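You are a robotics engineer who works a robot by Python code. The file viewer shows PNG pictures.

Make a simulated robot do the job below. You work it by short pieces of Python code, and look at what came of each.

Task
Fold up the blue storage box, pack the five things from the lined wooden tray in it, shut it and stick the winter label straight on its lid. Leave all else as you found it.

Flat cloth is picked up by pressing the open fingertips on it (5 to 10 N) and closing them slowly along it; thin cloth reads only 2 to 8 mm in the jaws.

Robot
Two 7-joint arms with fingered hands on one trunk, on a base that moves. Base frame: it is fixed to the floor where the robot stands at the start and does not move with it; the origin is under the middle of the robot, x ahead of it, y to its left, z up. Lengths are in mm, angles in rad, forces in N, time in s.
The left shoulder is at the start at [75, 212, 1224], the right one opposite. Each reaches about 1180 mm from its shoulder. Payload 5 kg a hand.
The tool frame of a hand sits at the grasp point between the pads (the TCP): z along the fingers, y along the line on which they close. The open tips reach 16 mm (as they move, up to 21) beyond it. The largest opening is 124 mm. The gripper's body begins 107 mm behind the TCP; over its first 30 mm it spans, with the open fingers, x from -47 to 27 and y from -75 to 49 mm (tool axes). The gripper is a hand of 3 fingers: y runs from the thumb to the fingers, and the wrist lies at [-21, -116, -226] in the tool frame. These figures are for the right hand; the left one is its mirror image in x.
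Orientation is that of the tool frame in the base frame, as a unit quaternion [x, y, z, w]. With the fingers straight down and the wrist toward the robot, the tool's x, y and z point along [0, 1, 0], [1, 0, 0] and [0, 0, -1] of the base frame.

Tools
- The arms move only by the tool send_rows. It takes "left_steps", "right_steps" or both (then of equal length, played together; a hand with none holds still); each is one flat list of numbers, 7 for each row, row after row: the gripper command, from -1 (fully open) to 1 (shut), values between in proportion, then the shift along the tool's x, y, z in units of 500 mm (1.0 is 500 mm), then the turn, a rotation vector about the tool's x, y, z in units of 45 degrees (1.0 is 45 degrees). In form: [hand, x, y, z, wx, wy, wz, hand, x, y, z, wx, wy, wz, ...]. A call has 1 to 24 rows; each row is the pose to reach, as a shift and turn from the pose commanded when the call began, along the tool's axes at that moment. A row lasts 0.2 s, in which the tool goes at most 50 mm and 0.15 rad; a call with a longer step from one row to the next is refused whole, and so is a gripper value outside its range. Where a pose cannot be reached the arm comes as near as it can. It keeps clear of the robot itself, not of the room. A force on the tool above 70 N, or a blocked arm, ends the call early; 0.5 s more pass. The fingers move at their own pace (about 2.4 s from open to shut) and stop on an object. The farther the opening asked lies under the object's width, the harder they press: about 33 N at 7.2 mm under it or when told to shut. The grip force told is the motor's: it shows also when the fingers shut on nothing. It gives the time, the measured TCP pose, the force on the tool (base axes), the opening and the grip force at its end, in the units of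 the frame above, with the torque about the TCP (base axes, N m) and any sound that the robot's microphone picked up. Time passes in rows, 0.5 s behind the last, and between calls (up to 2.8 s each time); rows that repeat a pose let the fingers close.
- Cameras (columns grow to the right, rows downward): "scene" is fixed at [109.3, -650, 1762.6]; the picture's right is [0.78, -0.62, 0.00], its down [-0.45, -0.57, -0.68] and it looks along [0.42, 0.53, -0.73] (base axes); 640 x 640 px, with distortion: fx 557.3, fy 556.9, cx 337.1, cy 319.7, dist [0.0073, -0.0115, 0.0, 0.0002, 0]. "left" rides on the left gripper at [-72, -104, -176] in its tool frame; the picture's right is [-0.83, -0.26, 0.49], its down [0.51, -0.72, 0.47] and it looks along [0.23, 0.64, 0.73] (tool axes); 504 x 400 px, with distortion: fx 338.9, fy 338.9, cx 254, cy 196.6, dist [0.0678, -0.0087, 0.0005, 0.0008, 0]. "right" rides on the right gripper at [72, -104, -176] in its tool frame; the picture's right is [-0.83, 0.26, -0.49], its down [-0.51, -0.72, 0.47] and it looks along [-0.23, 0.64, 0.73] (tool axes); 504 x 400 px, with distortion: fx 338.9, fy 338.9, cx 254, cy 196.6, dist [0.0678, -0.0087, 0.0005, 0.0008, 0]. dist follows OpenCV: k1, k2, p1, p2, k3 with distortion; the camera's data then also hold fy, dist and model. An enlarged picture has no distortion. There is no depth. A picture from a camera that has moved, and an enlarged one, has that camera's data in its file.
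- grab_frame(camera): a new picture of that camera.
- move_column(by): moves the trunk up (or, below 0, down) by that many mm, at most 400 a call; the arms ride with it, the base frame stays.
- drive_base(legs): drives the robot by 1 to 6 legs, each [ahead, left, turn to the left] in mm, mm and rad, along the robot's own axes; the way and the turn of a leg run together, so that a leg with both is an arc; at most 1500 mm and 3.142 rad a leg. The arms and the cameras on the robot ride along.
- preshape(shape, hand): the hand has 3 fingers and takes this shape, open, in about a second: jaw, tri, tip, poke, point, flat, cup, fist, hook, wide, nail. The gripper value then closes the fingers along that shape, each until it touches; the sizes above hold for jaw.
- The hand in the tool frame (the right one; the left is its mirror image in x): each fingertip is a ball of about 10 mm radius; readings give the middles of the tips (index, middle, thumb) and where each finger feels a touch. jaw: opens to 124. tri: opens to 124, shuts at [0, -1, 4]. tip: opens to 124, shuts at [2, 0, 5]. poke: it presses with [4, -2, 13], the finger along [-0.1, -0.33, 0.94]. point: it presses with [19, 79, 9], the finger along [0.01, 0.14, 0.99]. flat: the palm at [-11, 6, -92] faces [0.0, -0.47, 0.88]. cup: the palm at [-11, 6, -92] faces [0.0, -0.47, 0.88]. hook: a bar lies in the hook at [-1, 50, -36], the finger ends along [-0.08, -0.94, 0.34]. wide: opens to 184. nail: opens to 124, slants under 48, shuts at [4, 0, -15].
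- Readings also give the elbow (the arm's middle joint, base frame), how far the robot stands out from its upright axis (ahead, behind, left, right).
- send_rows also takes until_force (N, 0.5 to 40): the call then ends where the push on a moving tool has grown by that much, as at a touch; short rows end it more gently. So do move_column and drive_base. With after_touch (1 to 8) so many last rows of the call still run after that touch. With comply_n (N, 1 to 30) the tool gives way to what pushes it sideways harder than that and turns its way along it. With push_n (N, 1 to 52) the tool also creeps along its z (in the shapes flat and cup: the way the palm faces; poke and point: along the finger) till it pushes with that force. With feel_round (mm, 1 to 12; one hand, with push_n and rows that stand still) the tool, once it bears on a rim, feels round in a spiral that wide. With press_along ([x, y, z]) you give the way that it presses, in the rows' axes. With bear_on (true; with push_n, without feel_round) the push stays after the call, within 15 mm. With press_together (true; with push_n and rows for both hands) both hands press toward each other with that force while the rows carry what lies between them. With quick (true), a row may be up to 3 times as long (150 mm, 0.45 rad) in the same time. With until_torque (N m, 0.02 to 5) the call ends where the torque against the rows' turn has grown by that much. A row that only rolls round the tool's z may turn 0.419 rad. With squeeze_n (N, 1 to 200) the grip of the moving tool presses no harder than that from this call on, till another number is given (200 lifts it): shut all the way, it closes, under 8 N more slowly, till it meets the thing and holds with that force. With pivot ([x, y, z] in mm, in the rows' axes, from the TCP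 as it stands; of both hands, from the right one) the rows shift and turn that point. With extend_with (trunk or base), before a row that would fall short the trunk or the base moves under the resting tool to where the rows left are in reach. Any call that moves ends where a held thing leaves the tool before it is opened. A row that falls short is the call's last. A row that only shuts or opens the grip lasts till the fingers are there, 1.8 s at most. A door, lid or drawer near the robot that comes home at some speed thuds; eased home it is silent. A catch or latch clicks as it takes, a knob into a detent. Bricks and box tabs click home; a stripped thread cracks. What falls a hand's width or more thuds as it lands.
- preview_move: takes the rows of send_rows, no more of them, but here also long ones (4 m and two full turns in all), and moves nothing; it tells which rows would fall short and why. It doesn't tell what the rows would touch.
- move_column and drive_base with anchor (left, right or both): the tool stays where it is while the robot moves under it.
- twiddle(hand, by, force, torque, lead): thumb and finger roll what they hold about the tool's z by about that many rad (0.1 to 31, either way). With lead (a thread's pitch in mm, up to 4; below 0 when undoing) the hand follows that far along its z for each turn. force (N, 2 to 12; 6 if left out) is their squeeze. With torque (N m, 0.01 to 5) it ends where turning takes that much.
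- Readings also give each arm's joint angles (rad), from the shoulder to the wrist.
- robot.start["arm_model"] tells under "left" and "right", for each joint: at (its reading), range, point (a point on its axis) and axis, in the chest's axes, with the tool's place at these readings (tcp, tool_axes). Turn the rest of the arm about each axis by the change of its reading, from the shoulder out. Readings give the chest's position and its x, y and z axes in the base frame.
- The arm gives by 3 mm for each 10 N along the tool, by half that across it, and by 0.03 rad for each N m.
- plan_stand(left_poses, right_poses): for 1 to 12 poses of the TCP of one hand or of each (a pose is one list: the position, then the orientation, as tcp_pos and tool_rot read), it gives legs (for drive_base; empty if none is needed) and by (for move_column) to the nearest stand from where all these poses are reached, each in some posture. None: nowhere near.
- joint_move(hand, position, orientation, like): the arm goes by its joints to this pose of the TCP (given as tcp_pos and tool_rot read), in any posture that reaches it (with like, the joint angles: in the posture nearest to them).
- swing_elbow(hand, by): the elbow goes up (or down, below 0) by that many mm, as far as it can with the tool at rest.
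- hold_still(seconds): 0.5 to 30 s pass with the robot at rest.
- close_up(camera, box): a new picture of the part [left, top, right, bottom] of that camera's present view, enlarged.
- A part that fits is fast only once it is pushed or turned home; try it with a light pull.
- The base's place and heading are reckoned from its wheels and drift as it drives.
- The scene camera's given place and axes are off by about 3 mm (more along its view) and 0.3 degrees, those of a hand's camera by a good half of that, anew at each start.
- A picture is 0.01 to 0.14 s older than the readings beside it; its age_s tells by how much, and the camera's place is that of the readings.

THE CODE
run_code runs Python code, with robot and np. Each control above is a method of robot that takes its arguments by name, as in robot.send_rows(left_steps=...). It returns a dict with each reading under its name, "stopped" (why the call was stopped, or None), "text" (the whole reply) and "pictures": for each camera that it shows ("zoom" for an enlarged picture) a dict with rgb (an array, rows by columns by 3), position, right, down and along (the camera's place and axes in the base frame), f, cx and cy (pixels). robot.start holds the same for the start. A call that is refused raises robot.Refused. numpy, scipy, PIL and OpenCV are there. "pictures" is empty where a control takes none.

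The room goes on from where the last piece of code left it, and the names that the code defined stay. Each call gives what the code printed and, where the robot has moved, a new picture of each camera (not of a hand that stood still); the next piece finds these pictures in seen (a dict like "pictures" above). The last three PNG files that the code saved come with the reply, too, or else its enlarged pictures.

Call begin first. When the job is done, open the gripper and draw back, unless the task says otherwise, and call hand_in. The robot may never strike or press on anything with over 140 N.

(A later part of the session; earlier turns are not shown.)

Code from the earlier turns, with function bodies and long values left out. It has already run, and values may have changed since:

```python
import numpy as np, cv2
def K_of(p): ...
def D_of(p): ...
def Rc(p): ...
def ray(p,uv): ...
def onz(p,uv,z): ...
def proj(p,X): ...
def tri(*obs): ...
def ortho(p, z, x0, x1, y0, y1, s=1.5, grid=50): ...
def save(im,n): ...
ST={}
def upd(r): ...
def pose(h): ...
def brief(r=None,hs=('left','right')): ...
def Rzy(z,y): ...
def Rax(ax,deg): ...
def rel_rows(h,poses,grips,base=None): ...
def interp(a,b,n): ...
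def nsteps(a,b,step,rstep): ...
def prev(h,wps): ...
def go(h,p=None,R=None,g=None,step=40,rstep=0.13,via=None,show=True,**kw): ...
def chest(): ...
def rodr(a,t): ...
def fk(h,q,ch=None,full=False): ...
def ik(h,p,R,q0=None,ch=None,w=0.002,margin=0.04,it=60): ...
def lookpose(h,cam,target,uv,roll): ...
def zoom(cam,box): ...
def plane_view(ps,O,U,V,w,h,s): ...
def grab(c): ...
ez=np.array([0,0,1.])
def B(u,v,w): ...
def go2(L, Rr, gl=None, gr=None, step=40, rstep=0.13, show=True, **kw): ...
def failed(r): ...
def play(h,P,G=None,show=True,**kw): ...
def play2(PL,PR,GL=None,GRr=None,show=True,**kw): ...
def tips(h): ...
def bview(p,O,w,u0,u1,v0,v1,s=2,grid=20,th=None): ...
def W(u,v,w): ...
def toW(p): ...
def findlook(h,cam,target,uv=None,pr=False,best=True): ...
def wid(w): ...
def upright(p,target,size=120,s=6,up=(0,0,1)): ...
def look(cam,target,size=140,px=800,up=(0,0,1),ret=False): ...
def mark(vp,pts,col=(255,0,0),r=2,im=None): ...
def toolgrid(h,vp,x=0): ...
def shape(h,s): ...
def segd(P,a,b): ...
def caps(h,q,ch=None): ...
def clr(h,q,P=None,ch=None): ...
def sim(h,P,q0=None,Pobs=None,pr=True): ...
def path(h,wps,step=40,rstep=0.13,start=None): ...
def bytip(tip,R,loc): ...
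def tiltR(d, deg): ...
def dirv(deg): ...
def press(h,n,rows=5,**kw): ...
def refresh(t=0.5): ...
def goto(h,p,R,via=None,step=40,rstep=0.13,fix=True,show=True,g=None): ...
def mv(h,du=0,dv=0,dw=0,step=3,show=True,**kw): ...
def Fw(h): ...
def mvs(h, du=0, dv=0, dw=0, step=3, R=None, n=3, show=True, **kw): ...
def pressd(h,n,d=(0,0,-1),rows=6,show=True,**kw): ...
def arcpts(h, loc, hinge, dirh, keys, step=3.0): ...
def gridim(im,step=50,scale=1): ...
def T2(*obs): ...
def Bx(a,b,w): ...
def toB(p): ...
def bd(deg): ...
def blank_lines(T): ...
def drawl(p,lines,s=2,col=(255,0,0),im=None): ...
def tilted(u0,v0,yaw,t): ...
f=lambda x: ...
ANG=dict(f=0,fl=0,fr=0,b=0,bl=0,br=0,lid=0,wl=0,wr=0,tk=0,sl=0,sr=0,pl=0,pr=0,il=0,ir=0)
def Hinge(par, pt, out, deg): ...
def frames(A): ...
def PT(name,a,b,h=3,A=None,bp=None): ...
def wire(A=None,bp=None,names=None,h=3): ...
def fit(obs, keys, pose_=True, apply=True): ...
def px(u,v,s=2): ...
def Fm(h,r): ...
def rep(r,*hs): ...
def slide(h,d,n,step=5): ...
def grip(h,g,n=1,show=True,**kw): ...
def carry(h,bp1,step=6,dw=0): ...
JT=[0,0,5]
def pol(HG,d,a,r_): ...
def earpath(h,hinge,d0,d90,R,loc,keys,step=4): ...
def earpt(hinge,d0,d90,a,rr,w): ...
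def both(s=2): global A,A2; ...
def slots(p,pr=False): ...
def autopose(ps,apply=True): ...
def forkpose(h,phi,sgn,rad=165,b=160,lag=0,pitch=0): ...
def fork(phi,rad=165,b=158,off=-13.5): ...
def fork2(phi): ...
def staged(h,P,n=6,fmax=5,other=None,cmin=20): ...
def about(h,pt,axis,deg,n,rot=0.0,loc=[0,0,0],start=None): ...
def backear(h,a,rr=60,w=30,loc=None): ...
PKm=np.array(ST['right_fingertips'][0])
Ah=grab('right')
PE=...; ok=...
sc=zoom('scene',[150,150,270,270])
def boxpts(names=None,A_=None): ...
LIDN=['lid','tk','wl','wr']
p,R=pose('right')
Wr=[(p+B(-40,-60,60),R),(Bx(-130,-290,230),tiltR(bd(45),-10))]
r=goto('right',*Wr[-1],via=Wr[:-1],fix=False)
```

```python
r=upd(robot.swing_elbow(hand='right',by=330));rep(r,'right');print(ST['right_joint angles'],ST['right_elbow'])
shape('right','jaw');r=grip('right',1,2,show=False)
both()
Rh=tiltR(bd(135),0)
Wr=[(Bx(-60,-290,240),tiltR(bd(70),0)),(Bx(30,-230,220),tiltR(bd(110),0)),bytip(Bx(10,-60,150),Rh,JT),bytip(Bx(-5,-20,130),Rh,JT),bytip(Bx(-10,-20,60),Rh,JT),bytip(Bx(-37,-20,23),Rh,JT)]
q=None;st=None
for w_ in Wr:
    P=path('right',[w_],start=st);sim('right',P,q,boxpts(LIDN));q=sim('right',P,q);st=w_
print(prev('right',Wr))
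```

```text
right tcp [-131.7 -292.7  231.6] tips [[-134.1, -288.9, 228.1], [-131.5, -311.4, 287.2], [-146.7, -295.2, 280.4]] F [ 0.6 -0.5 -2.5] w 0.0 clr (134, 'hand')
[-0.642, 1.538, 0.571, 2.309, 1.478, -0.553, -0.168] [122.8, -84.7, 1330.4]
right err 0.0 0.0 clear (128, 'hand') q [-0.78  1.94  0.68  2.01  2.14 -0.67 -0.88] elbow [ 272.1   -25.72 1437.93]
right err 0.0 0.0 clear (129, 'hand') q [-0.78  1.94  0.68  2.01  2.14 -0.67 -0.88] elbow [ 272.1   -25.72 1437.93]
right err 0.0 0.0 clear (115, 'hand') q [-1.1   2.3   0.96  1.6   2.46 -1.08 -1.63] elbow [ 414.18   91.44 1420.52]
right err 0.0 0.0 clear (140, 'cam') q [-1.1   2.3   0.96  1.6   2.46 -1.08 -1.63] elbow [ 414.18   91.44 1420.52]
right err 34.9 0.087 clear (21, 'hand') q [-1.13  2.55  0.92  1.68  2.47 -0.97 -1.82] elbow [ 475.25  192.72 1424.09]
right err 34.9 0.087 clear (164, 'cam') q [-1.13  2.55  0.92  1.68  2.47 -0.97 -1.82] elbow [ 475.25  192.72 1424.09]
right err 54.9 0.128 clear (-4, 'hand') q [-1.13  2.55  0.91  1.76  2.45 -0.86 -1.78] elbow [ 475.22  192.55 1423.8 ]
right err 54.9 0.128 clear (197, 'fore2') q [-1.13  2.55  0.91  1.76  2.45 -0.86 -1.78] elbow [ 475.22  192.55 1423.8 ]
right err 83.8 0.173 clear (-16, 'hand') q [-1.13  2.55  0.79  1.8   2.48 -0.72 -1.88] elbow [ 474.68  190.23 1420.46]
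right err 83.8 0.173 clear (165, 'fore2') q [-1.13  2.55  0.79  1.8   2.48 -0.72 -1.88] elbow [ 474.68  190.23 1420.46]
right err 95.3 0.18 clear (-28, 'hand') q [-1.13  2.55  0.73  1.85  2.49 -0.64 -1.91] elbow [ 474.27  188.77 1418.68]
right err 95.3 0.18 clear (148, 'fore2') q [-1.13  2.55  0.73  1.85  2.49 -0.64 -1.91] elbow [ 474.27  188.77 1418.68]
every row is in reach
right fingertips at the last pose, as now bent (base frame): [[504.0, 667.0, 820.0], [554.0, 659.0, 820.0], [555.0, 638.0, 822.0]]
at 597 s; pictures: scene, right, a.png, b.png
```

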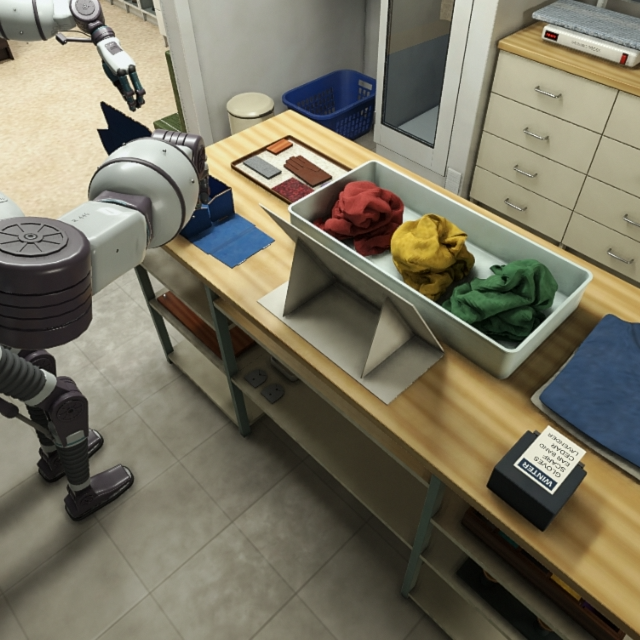

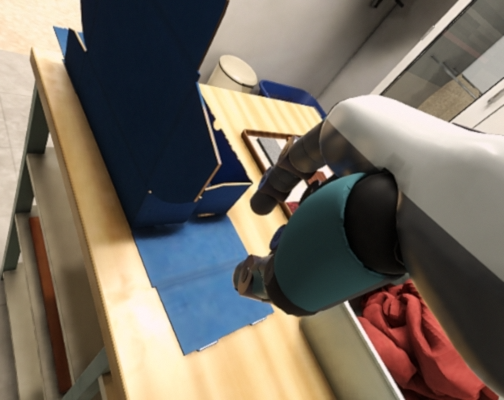

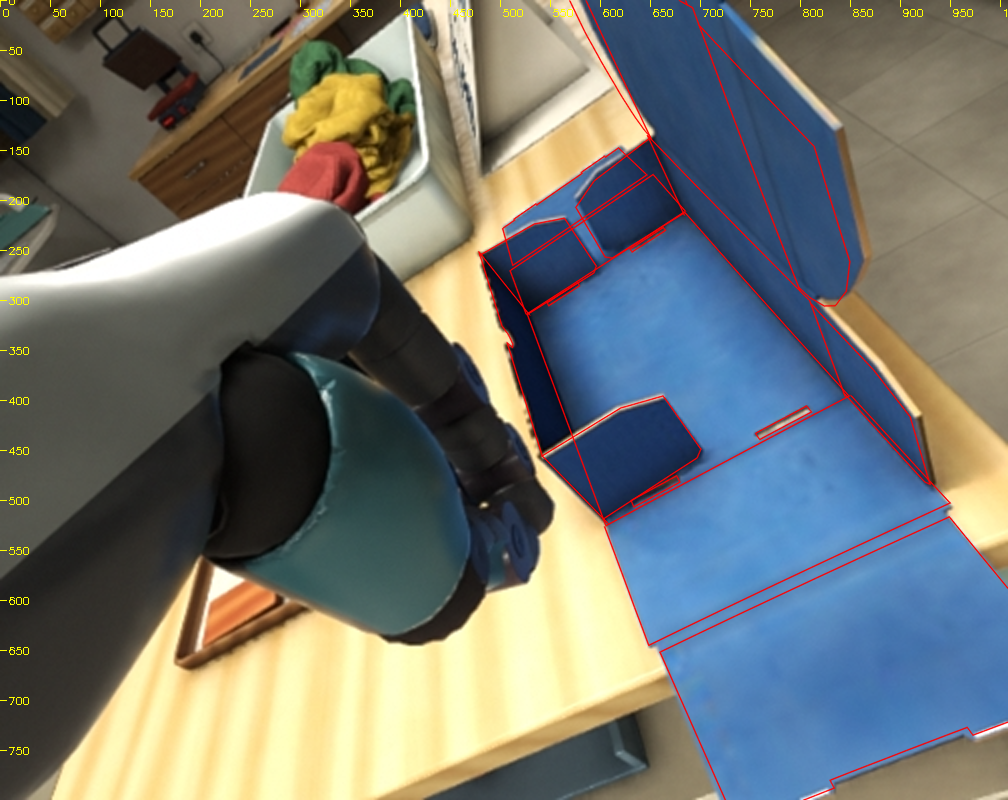

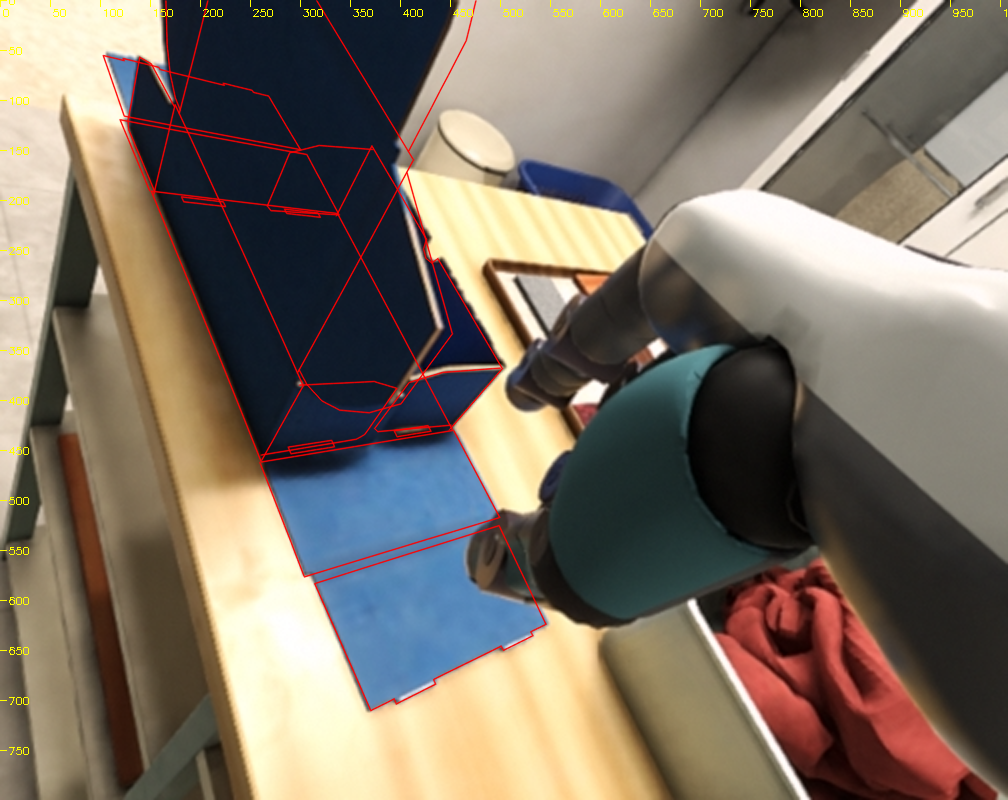

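```python
r=grip('right',-1,3,show=False);refresh(1);print(ST['right_fingertips'])
r=grip('right',1,3,show=False);print(ST['right_fingertips'])
r=upd(robot.swing_elbow(hand='right',by=-130));print(ST['right_joint angles'],ST['right_elbow'])
Wr=[(Bx(-80,-310,330),tiltR(bd(45),0)),(Bx(70,-280,330),tiltR(bd(45),0))]
sim('right',path('right',Wr),None,boxpts(LIDN));sim('right',path('right',Wr))
```

```text
[[8.9, 70.2, 3.3], [-15.9, 70.8, 4.6], [0.4, -73.5, 2.0]]
[[7.6, 5.4, 4.6], [-15.0, 2.8, 1.9], [-0.4, -6.5, 2.1]]
[-0.065, 1.276, 0.141, 2.311, 1.419, -0.838, -0.222] [94.1, -67.2, 1216.6]
right err 0.2 0.001 clear (162, 'hand') q [ 1.03  0.9  -0.51  1.85  1.34 -1.43 -0.19] elbow [ 330.47   54.98 1159.94]
right err 0.2 0.001 clear (127, 'fore2') q [ 1.03  0.9  -0.51  1.85  1.34 -1.43 -0.19] elbow [ 330.47   54.98 1159.94]
at 610 s; pictures: scene, right
```

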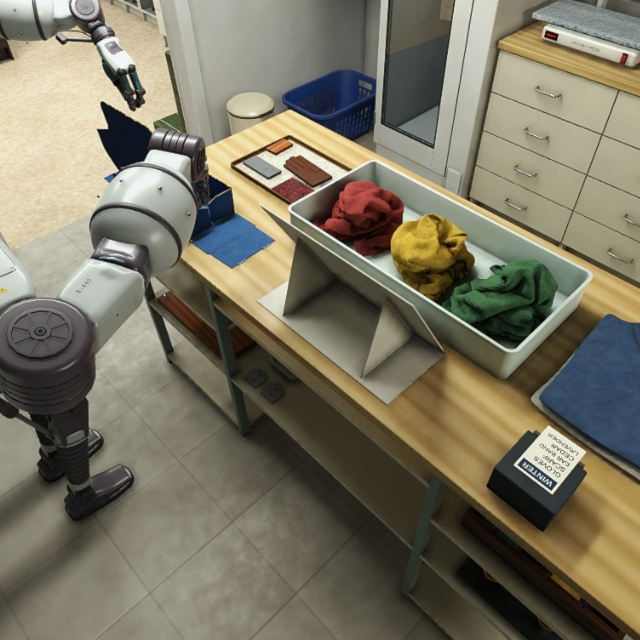

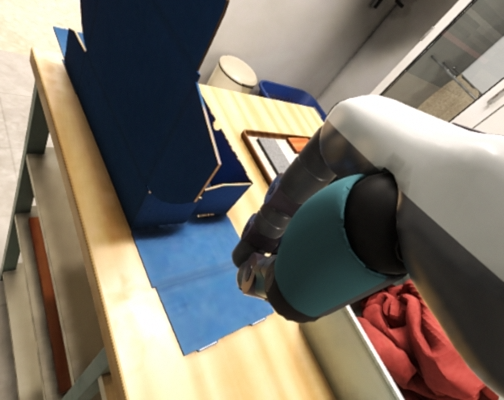

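```python
r=goto('right',*Wr[-1],via=Wr[:-1],fix=False);print(ST['right_joint angles'],ST['right_elbow'])
r=upd(robot.swing_elbow(hand='right',by=1520-ST['right_elbow'][2]));rep(r,'right');print(ST['right_joint angles'],ST['right_elbow'])
Rh=tiltR(bd(135),0)
Wr=[(Bx(40,-200,230),tiltR(bd(110),0)),bytip(Bx(10,-60,150),Rh,JT),bytip(Bx(-5,-20,130),Rh,JT),bytip(Bx(-10,-20,60),Rh,JT),bytip(Bx(-37,-20,23),Rh,JT)]
q=None;st=None
for w_ in Wr:
    P=path('right',[w_],start=st);sim('right',P,q,boxpts(LIDN));q=sim('right',P,q);st=w_
print(prev('right',Wr))
```

```text
right tcp [  70.4 -281.7  327.5] tips [[68.8, -272.6, 322.8], [83.0, -290.3, 325.7], [66.1, -286.6, 325.4]] F [ 0.5 -0.   0.1] w 0.0 clr (116, 'fore2')
[0.988, 0.85, -0.436, 1.845, 1.293, -1.484, -0.216] [332.7, 69.5, 1141.4]
right tcp [  71.7 -281.1  329.5] tips [[70.2, -272.0, 324.8], [84.3, -289.7, 327.7], [67.4, -286.0, 327.4]] F [0.1 0.5 1.2] w 0.0 clr (243, 'hand')
[2.48, 0.965, -2.505, 1.843, 2.08, -0.543, -0.34] [327.2, 36.7, 1519.2]
right err 0.0 0.0 clear (109, 'hand') q [ 1.99  0.82 -2.09  1.59  2.41 -1.09 -1.55] elbow [ 425.54  103.25 1410.4 ]
right err 0.0 0.0 clear (176, 'fore2') q [ 1.99  0.82 -2.09  1.59  2.41 -1.09 -1.55] elbow [ 425.54  103.25 1410.4 ]
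right err 0.0 0.0 clear (47, 'hand') q [ 1.86  0.54 -2.06  1.54  2.37 -1.13 -1.75] elbow [ 492.46  221.65 1369.79]
right err 0.0 0.0 clear (174, 'fore2') q [ 1.86  0.54 -2.06  1.54  2.37 -1.13 -1.75] elbow [ 492.46  221.65 1369.79]
right err 0.0 0.0 clear (32, 'hand') q [ 1.83  0.48 -2.06  1.55  2.36 -1.07 -1.71] elbow [ 500.99  246.56 1359.42]
right err 0.0 0.0 clear (187, 'fore2') q [ 1.83  0.48 -2.06  1.55  2.36 -1.07 -1.71] elbow [ 500.99  246.56 1359.42]
right err 0.0 0.0 clear (27, 'hand') q [ 1.74  0.45 -2.09  1.49  2.33 -1.02 -1.76] elbow [ 503.1   259.5  1317.58]
right err 0.0 0.0 clear (156, 'fore2') q [ 1.74  0.45 -2.09  1.49  2.33 -1.02 -1.76] elbow [ 503.1   259.5  1317.58]
right err 0.0 0.0 clear (1, 'hand') q [ 1.7   0.46 -2.11  1.53  2.29 -0.95 -1.75] elbow [ 500.3   256.36 1299.29]
right err 0.0 0.0 clear (136, 'fore2') q [ 1.7   0.46 -2.11  1.53  2.29 -0.95 -1.75] elbow [ 500.3   256.36 1299.29]
every row is in reach
right fingertips at the last pose, as now bent (base frame): [[540.0, 643.0, 822.0], [555.0, 659.0, 825.0], [553.0, 643.0, 825.0]]
at 617 s; pictures: scene, right
```

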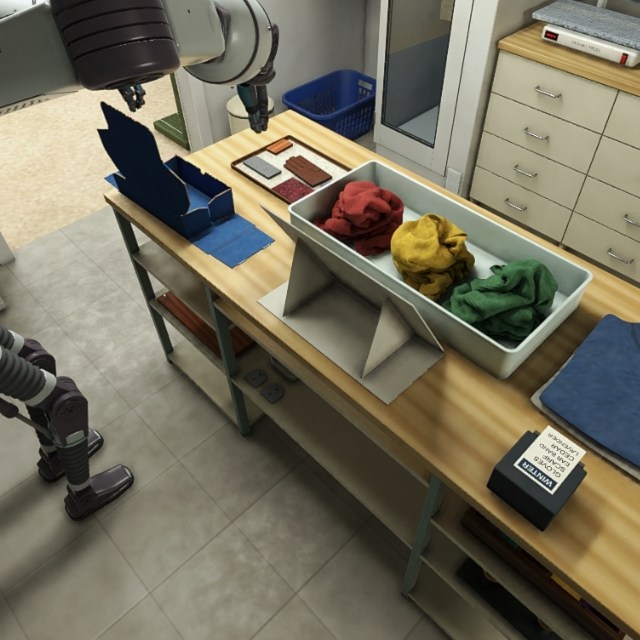

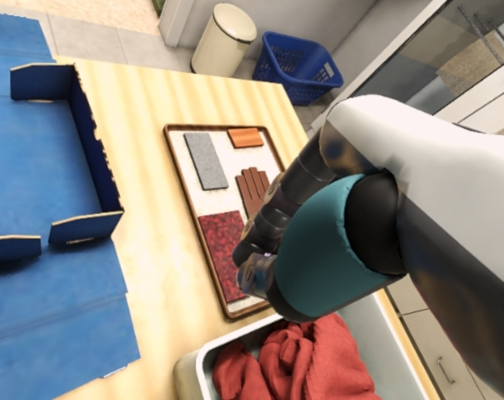

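```python
r=goto('right',*Wr[-2],via=Wr[:-2])
both()
```

```text
right tcp [-11.3 -19.7  65.8] tips [[-20.5, -21.2, 61.2], [-2.7, -7.1, 63.9], [-6.4, -24.0, 63.7]] F [-0.1  0.4  0.4] w 0.0 clr (145, 'fore2')
at 622 s; pictures: scene, right, a.png, b.png
```

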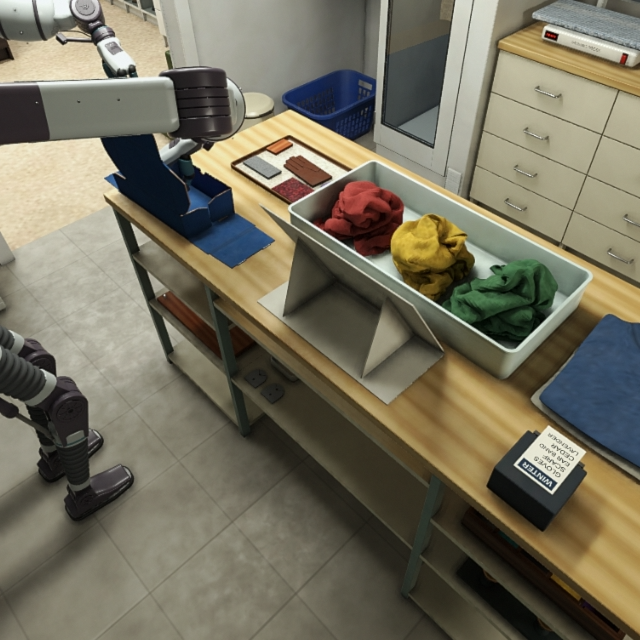

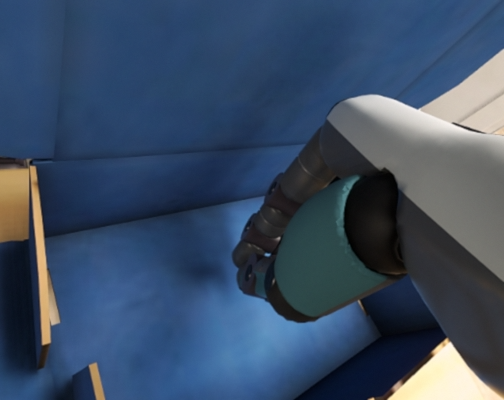

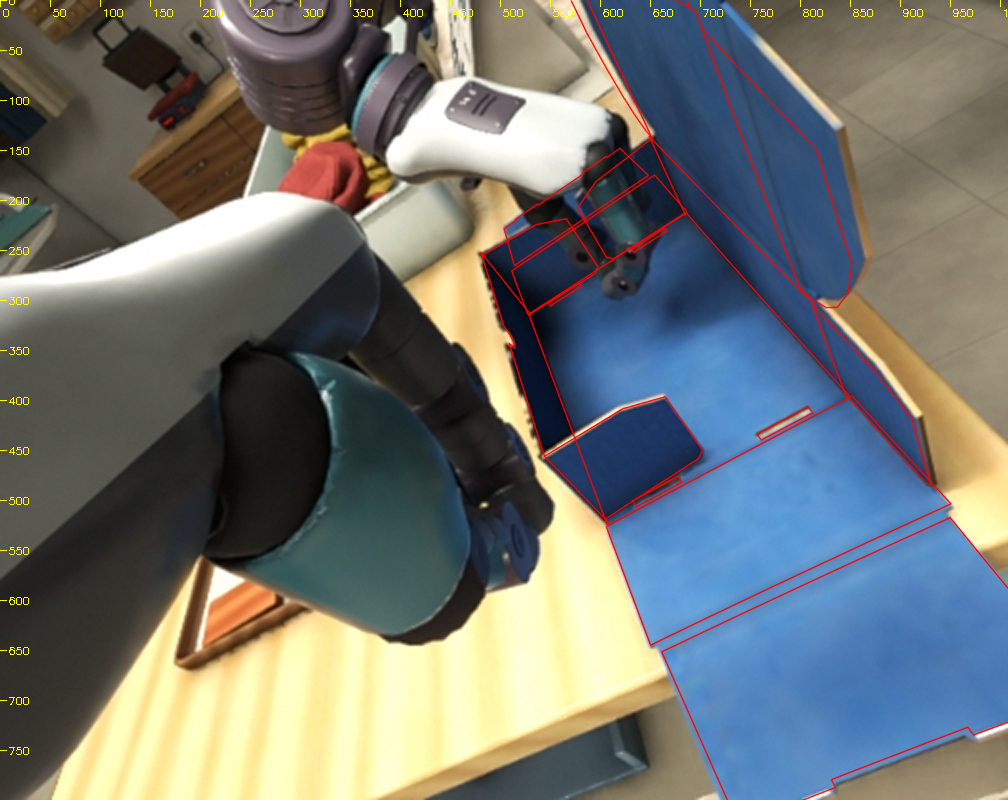

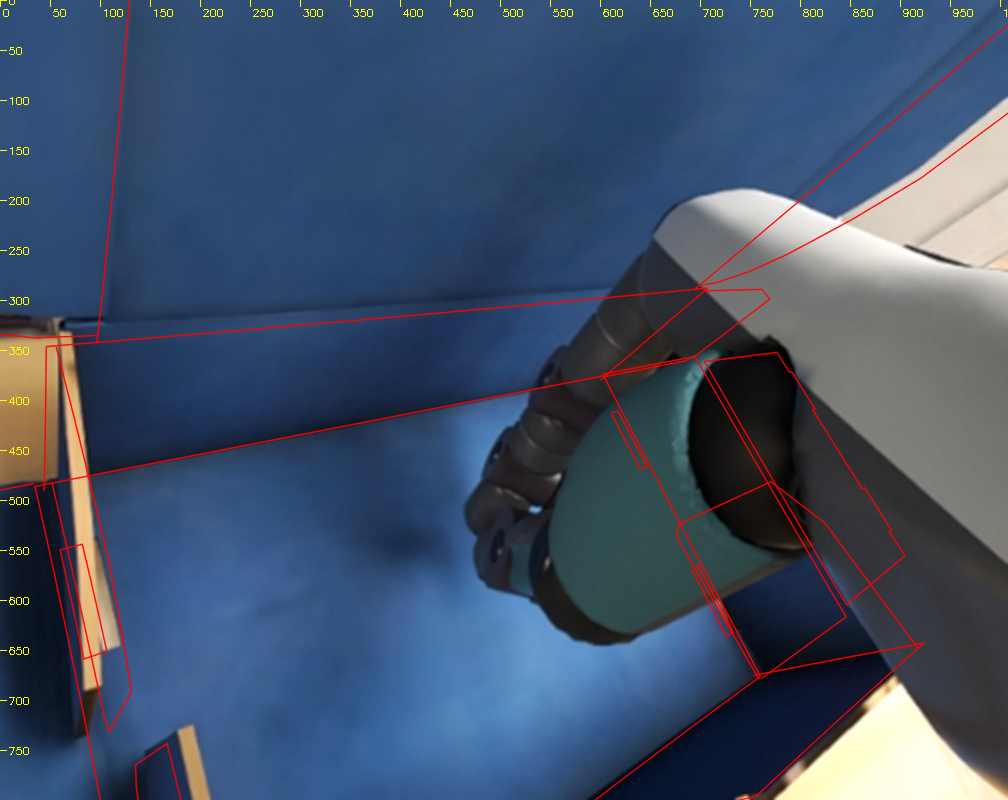

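```python
r=goto('right',*Wr[-1],step=8)
r=pressd('right',22,bear_on=True,rows=8)
print([ln for ln in r['text'].split('\n') if 'touch' in ln])
r=shape('left','poke'); r=grip('left',-1,n=3)
p,R=pose('left');print('index in tool',(tips('left')-p)@R)
both()
```

```text
right tcp [-36.  -18.4  29.4] tips [[-45.2, -19.9, 24.8], [-27.3, -5.8, 27.4], [-31.1, -22.7, 27.3]] F [-0.1 -0.2  0.2] w 0.0 clr (127, 'fore2')
right tcp [-35.6 -17.8  17.9] tips [[-42.5, -19.1, 14.3], [-25.2, -7.1, 15.7], [-30.8, -22.2, 15.8]] F [-0.2 -0.8 14.5] w 0.0 clr (123, 'fore1')
[]
left tcp [ 61.2 262.4 198.9] tips [[57.2, 259.0, 195.3], [74.0, 276.7, 254.0], [53.3, 275.7, 247.8]] F [-0.   0.1  0.1] w 0.0 clr (677, 'hand')
  gf 0.0
index in tool [[ -4.    2.7   4.1]
 [ 12.9  -4.6 -56.7]
 [ -7.8  -4.6 -50.5]]
at 630 s; pictures: scene, right, a.png, b.png
```

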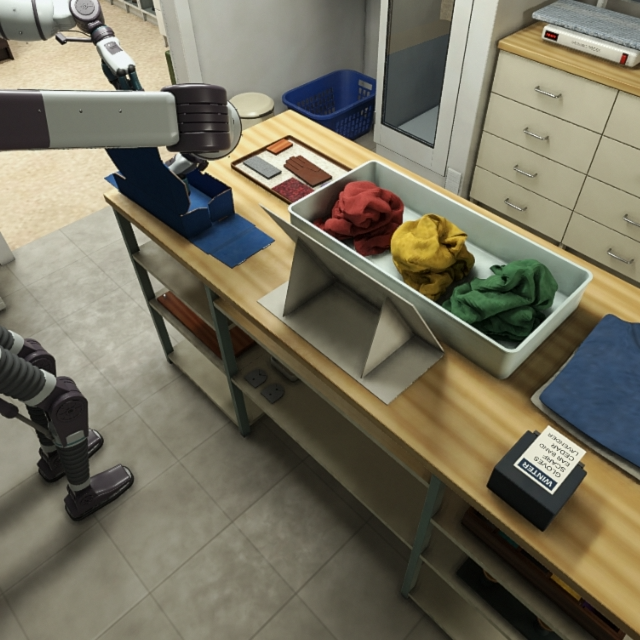

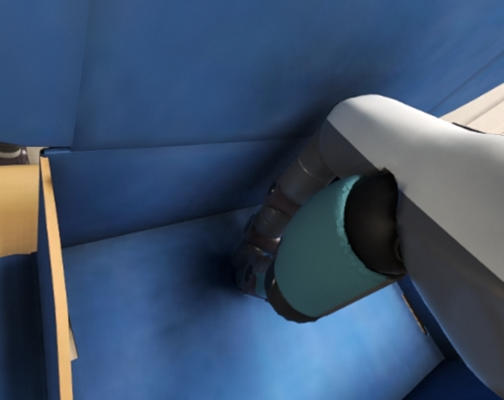

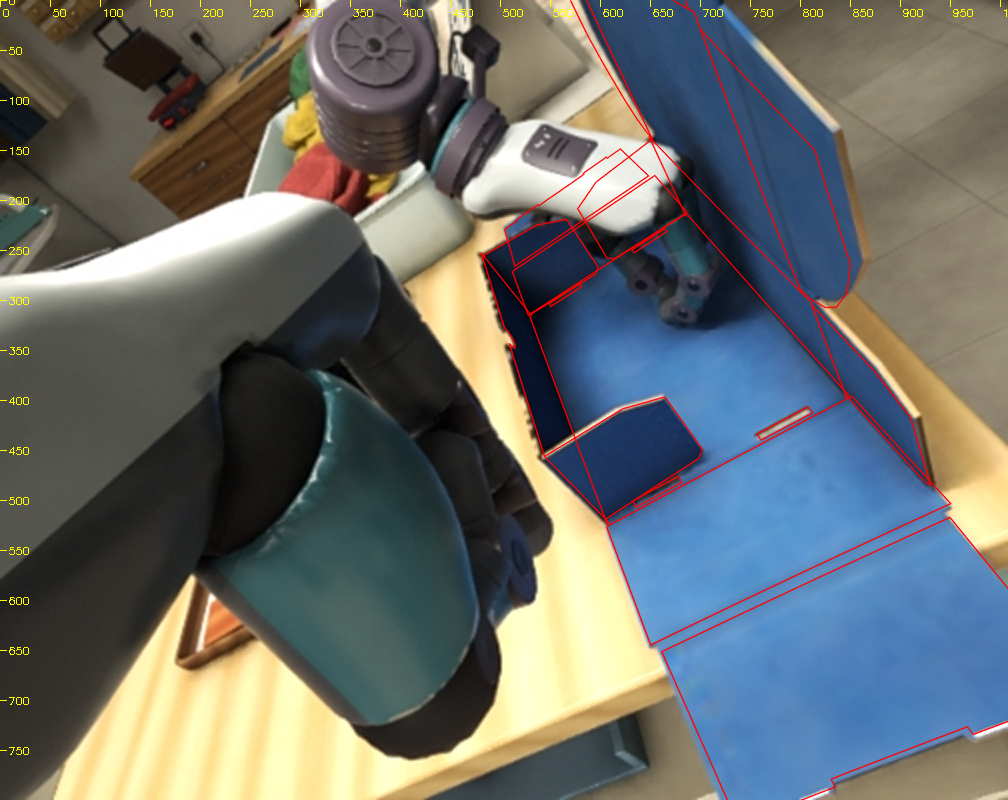

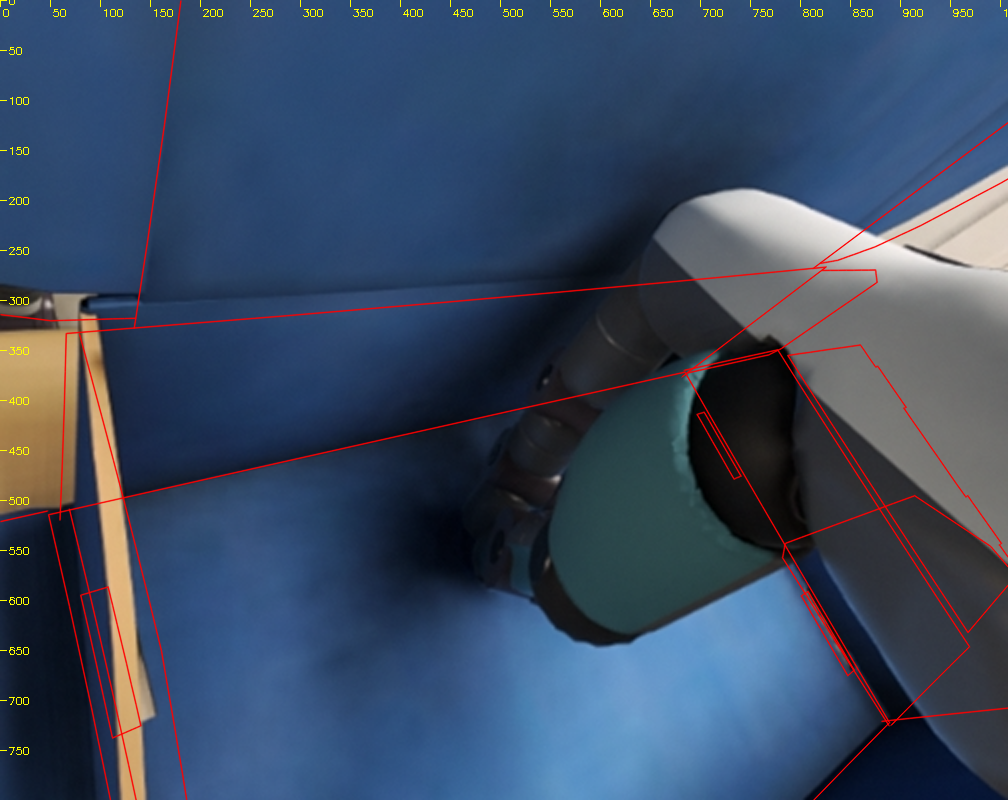

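```python
PKm=np.array([-4.0,1.8,4.0])
S0=backear('left',-24,w=30)
print(toB(S0[0]),S0[1])
up=(S0[0]+bd(90)*70-bd(0)*10+ez*25,S0[1])
hi=(Bx(-60,330,130),S0[1])
Wl=[hi,(Bx(-120,300,75),S0[1]),up,S0]
q=sim('left',path('left',Wl),Pobs=boxpts(['lid','tk','wl','bl','b']))
PE=[backear('left',a,w=30) for a in np.arange(-22,117,3.5)]
q=sim('left',PE,q0=q,Pobs=boxpts(['lid','tk','wl']))
for a in (-22,0,20,40,60,90,116):
    p,R=backear('left',a,w=30);qq,e,an=ik('left',p,R,q);print(a,toB(p).round(0),round(e,1),clr('left',qq,boxpts(['lid','tk','wl'])))
print(prev('left',Wl))
```

```text
[-105.56  185.06   31.19] [[ 0.72  0.45  0.53]
 [ 0.7  -0.46 -0.55]
 [ 0.    0.77 -0.64]]
left err 0.1 0.0 clear (51, 'hand') q [-0.05  0.86 -0.35  1.89  2.68 -0.48 -2.09] elbow [-104.87 1152.95 1035.96]
left err 0.1 0.0 clear (16, 'hand') q [ 0.51  0.77 -0.72  1.56  2.5  -0.86 -1.85] elbow [  78.1  1137.88 1018.54]
-22 [-104.  186.   31.] 0.2 (53, 'hand')
0 [-81. 190.  31.] 0.1 (44, 'hand')
20 [-60. 186.  31.] 0.0 (37, 'hand')
40 [-41. 176.  31.] 0.2 (32, 'hand')
60 [-27. 160.  31.] 0.0 (30, 'hand')
90 [-19. 130.  31.] 0.0 (23, 'hand')
116 [-25. 103.  31.] 0.0 (15, 'hand')
every row is in reach
left fingertips at the last pose, as now bent (base frame): [[447.0, 824.0, 831.0], [424.0, 872.0, 865.0], [412.0, 854.0, 861.0]]
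at 630 s; pictures: scene
```

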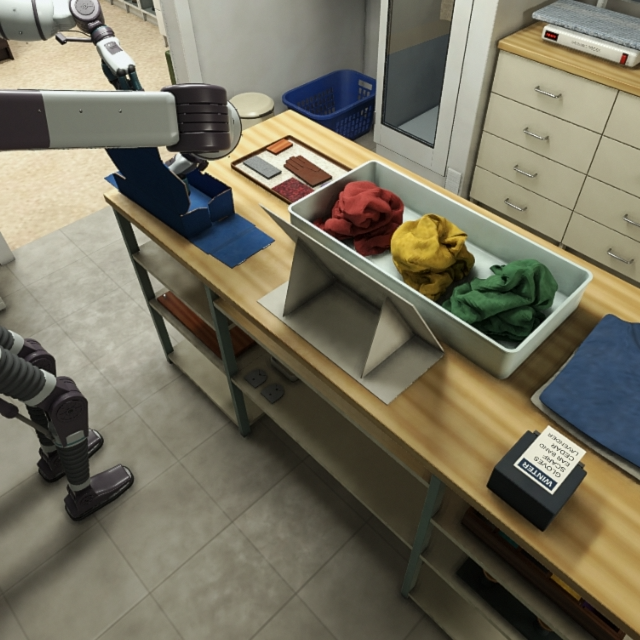

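```python
r=goto('left',*Wl[2],via=Wl[:2],step=30)
r=goto('left',*S0,step=10)
both()
```

```text
left tcp [-116.   255.7   57.4] tips [[-116.5, 249.5, 56.8], [-131.9, 301.1, 90.4], [-146.2, 285.4, 86.4]] F [ 0.1 -0.2  0.1] w 0.0 clr (730, 'hand')
left tcp [-104.8  185.    30.6] tips [[-105.3, 178.7, 30.0], [-120.7, 230.4, 63.6], [-135.0, 214.7, 59.6]] F [ 0.4  0.1 -0.2] w 0.0 clr (664, 'hand')
at 638 s; pictures: scene, left, a.png, b.png
```

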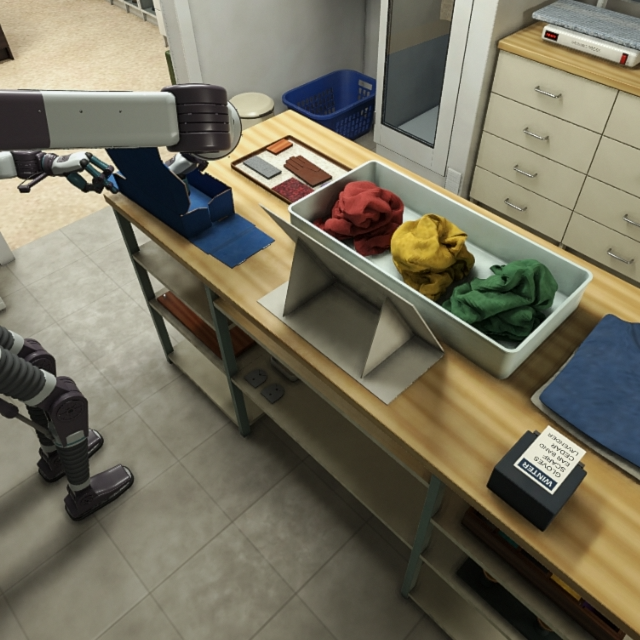

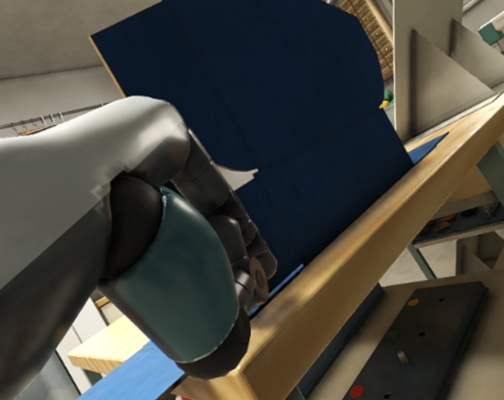

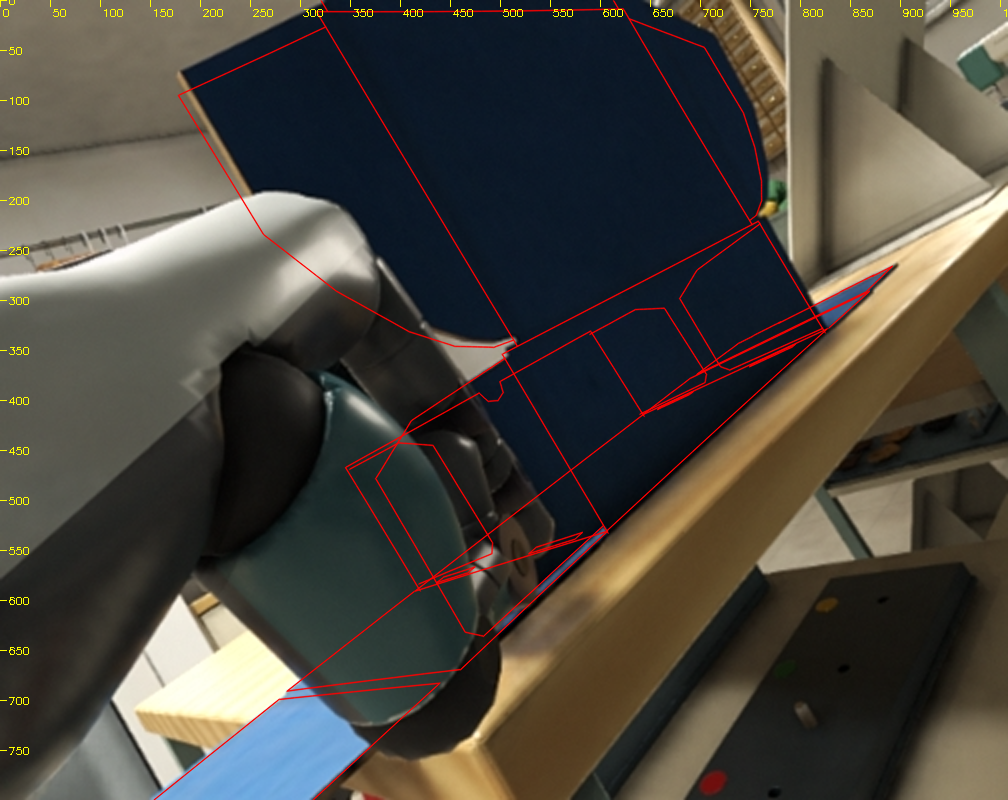

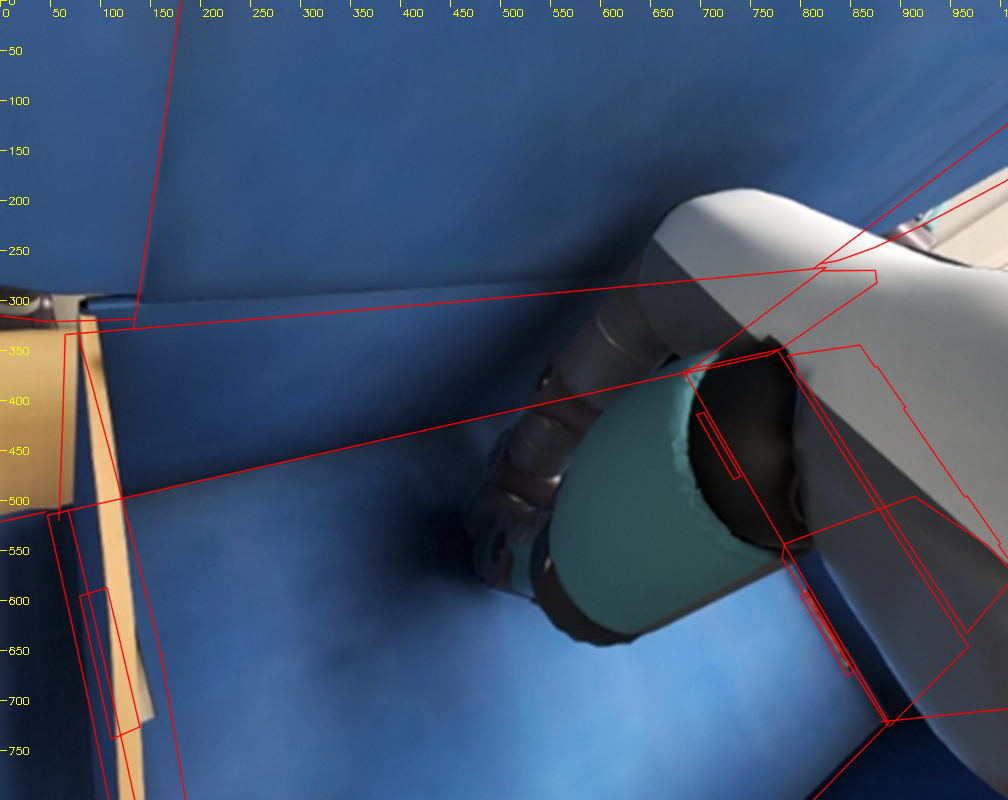

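```python
r,ok=staged('left',PE[:20],n=5,fmax=4,other='right')
both()
```

```text
5 / 20 F [-0.4  0.6  0.9] ['left_touch: [-, [15.0, 24.8, -25.8], -]'] [-0.8 -0.4 22.1] 667
10 / 20 F [-1.   0.1  0.3] ['left_touch: [[2.7, 2.6, 14.2], -, -]'] [-0.5 -0.1 21.2] 665
15 / 20 F [-0.7  0.   0.2] ['left_touch: [[3.1, 0.6, 13.5], -, -]'] [-0.7 -0.  23. ] 661
20 / 20 F [-0.7  0.7  0.2] ['left_touch: [[1.8, -3.1, 12.3], -, -]'] [-0.5  0.2 22.5] 649
at 645 s; pictures: scene, left, a.png, b.png
```

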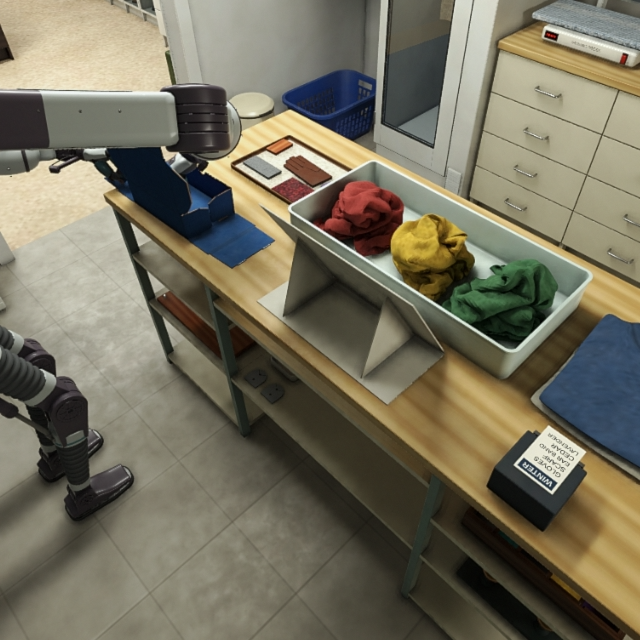

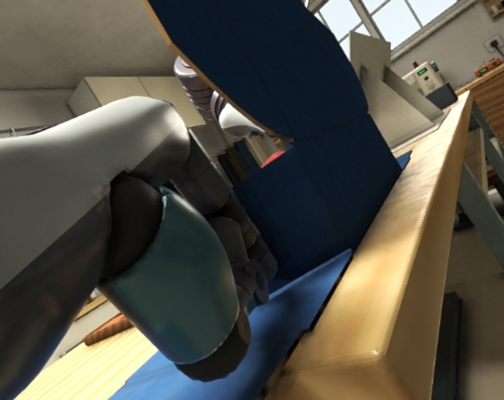

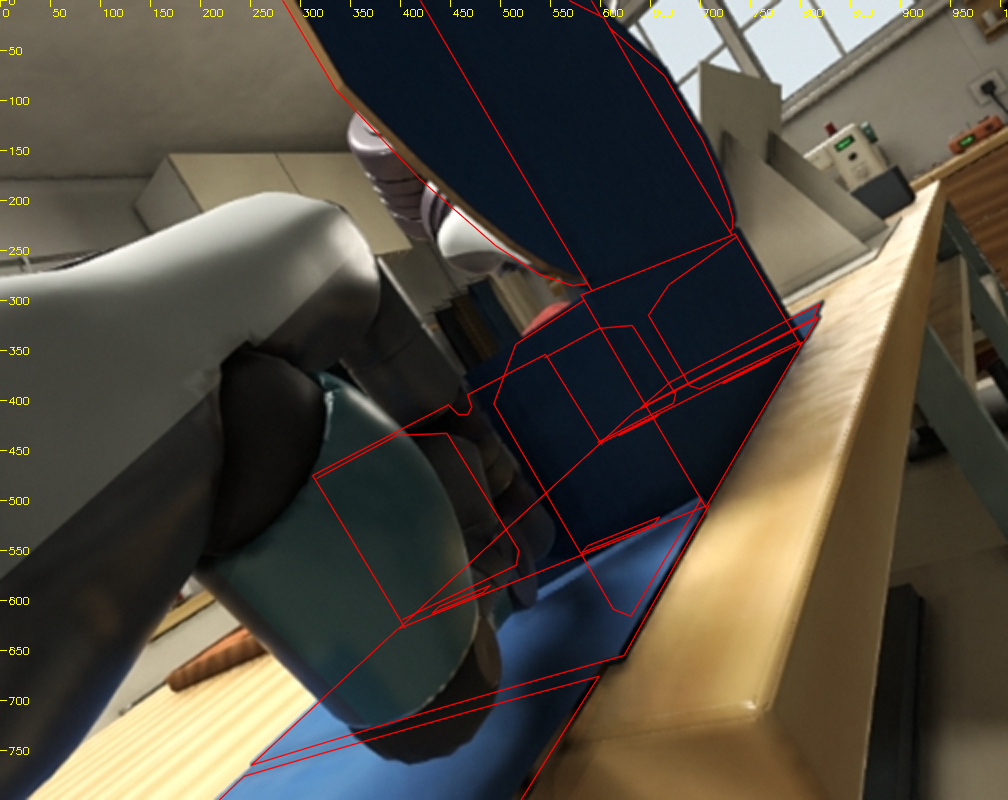

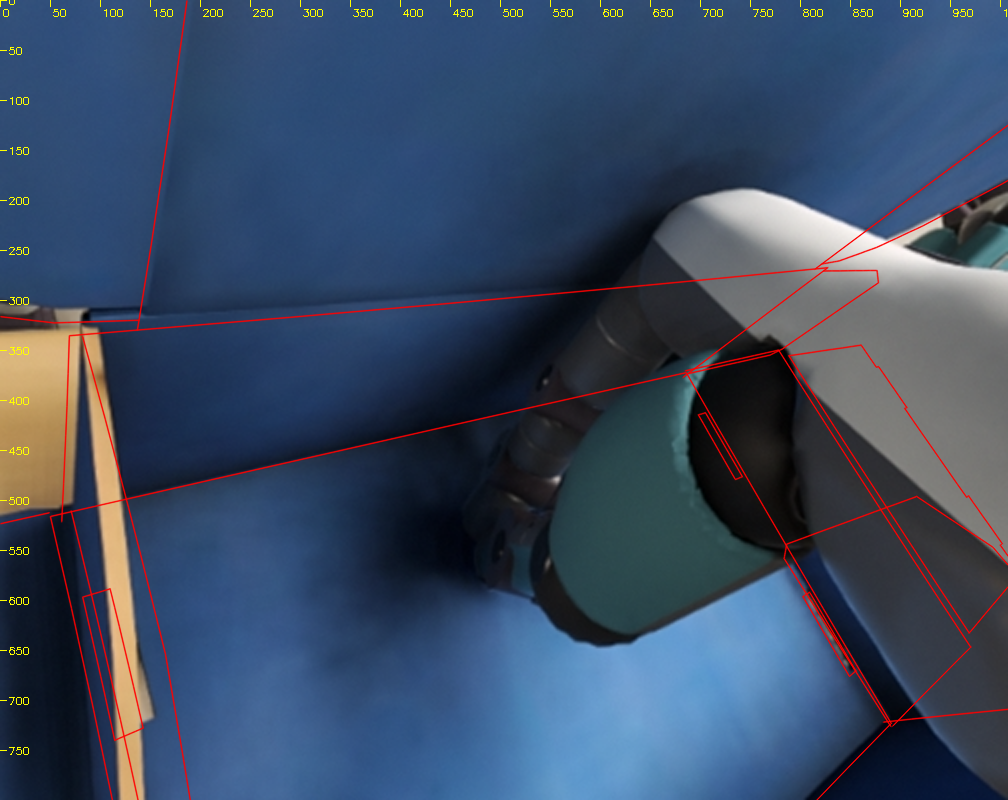

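```python
r,ok=staged('left',PE[20:],n=5,fmax=4,other='right')
both()
```

```text
5 / 20 F [ 0.   0.7 -0.1] ['left_touch: [[-7.6, 5.8, 14.8], -, -]'] [-0.8 -0.5 21.2] 637
10 / 20 F [-0.4  1.2  0.3] ['left_touch: [[-7.5, 7.3, 16.0], -, -]'] [-0.5 -0.6 21.5] 617
15 / 20 F [-0.   0.6  0.3] ['left_touch: [[-7.9, 5.1, 15.2], -, -]'] [-0.1 -0.4 21.2] 599
20 / 20 F [0.  0.9 0.1] ['left_touch: [[-7.4, 5.6, 15.5], -, -]'] [-1.1 -0.3 21.6] 583
at 652 s; pictures: scene, left, a.png, b.png
```

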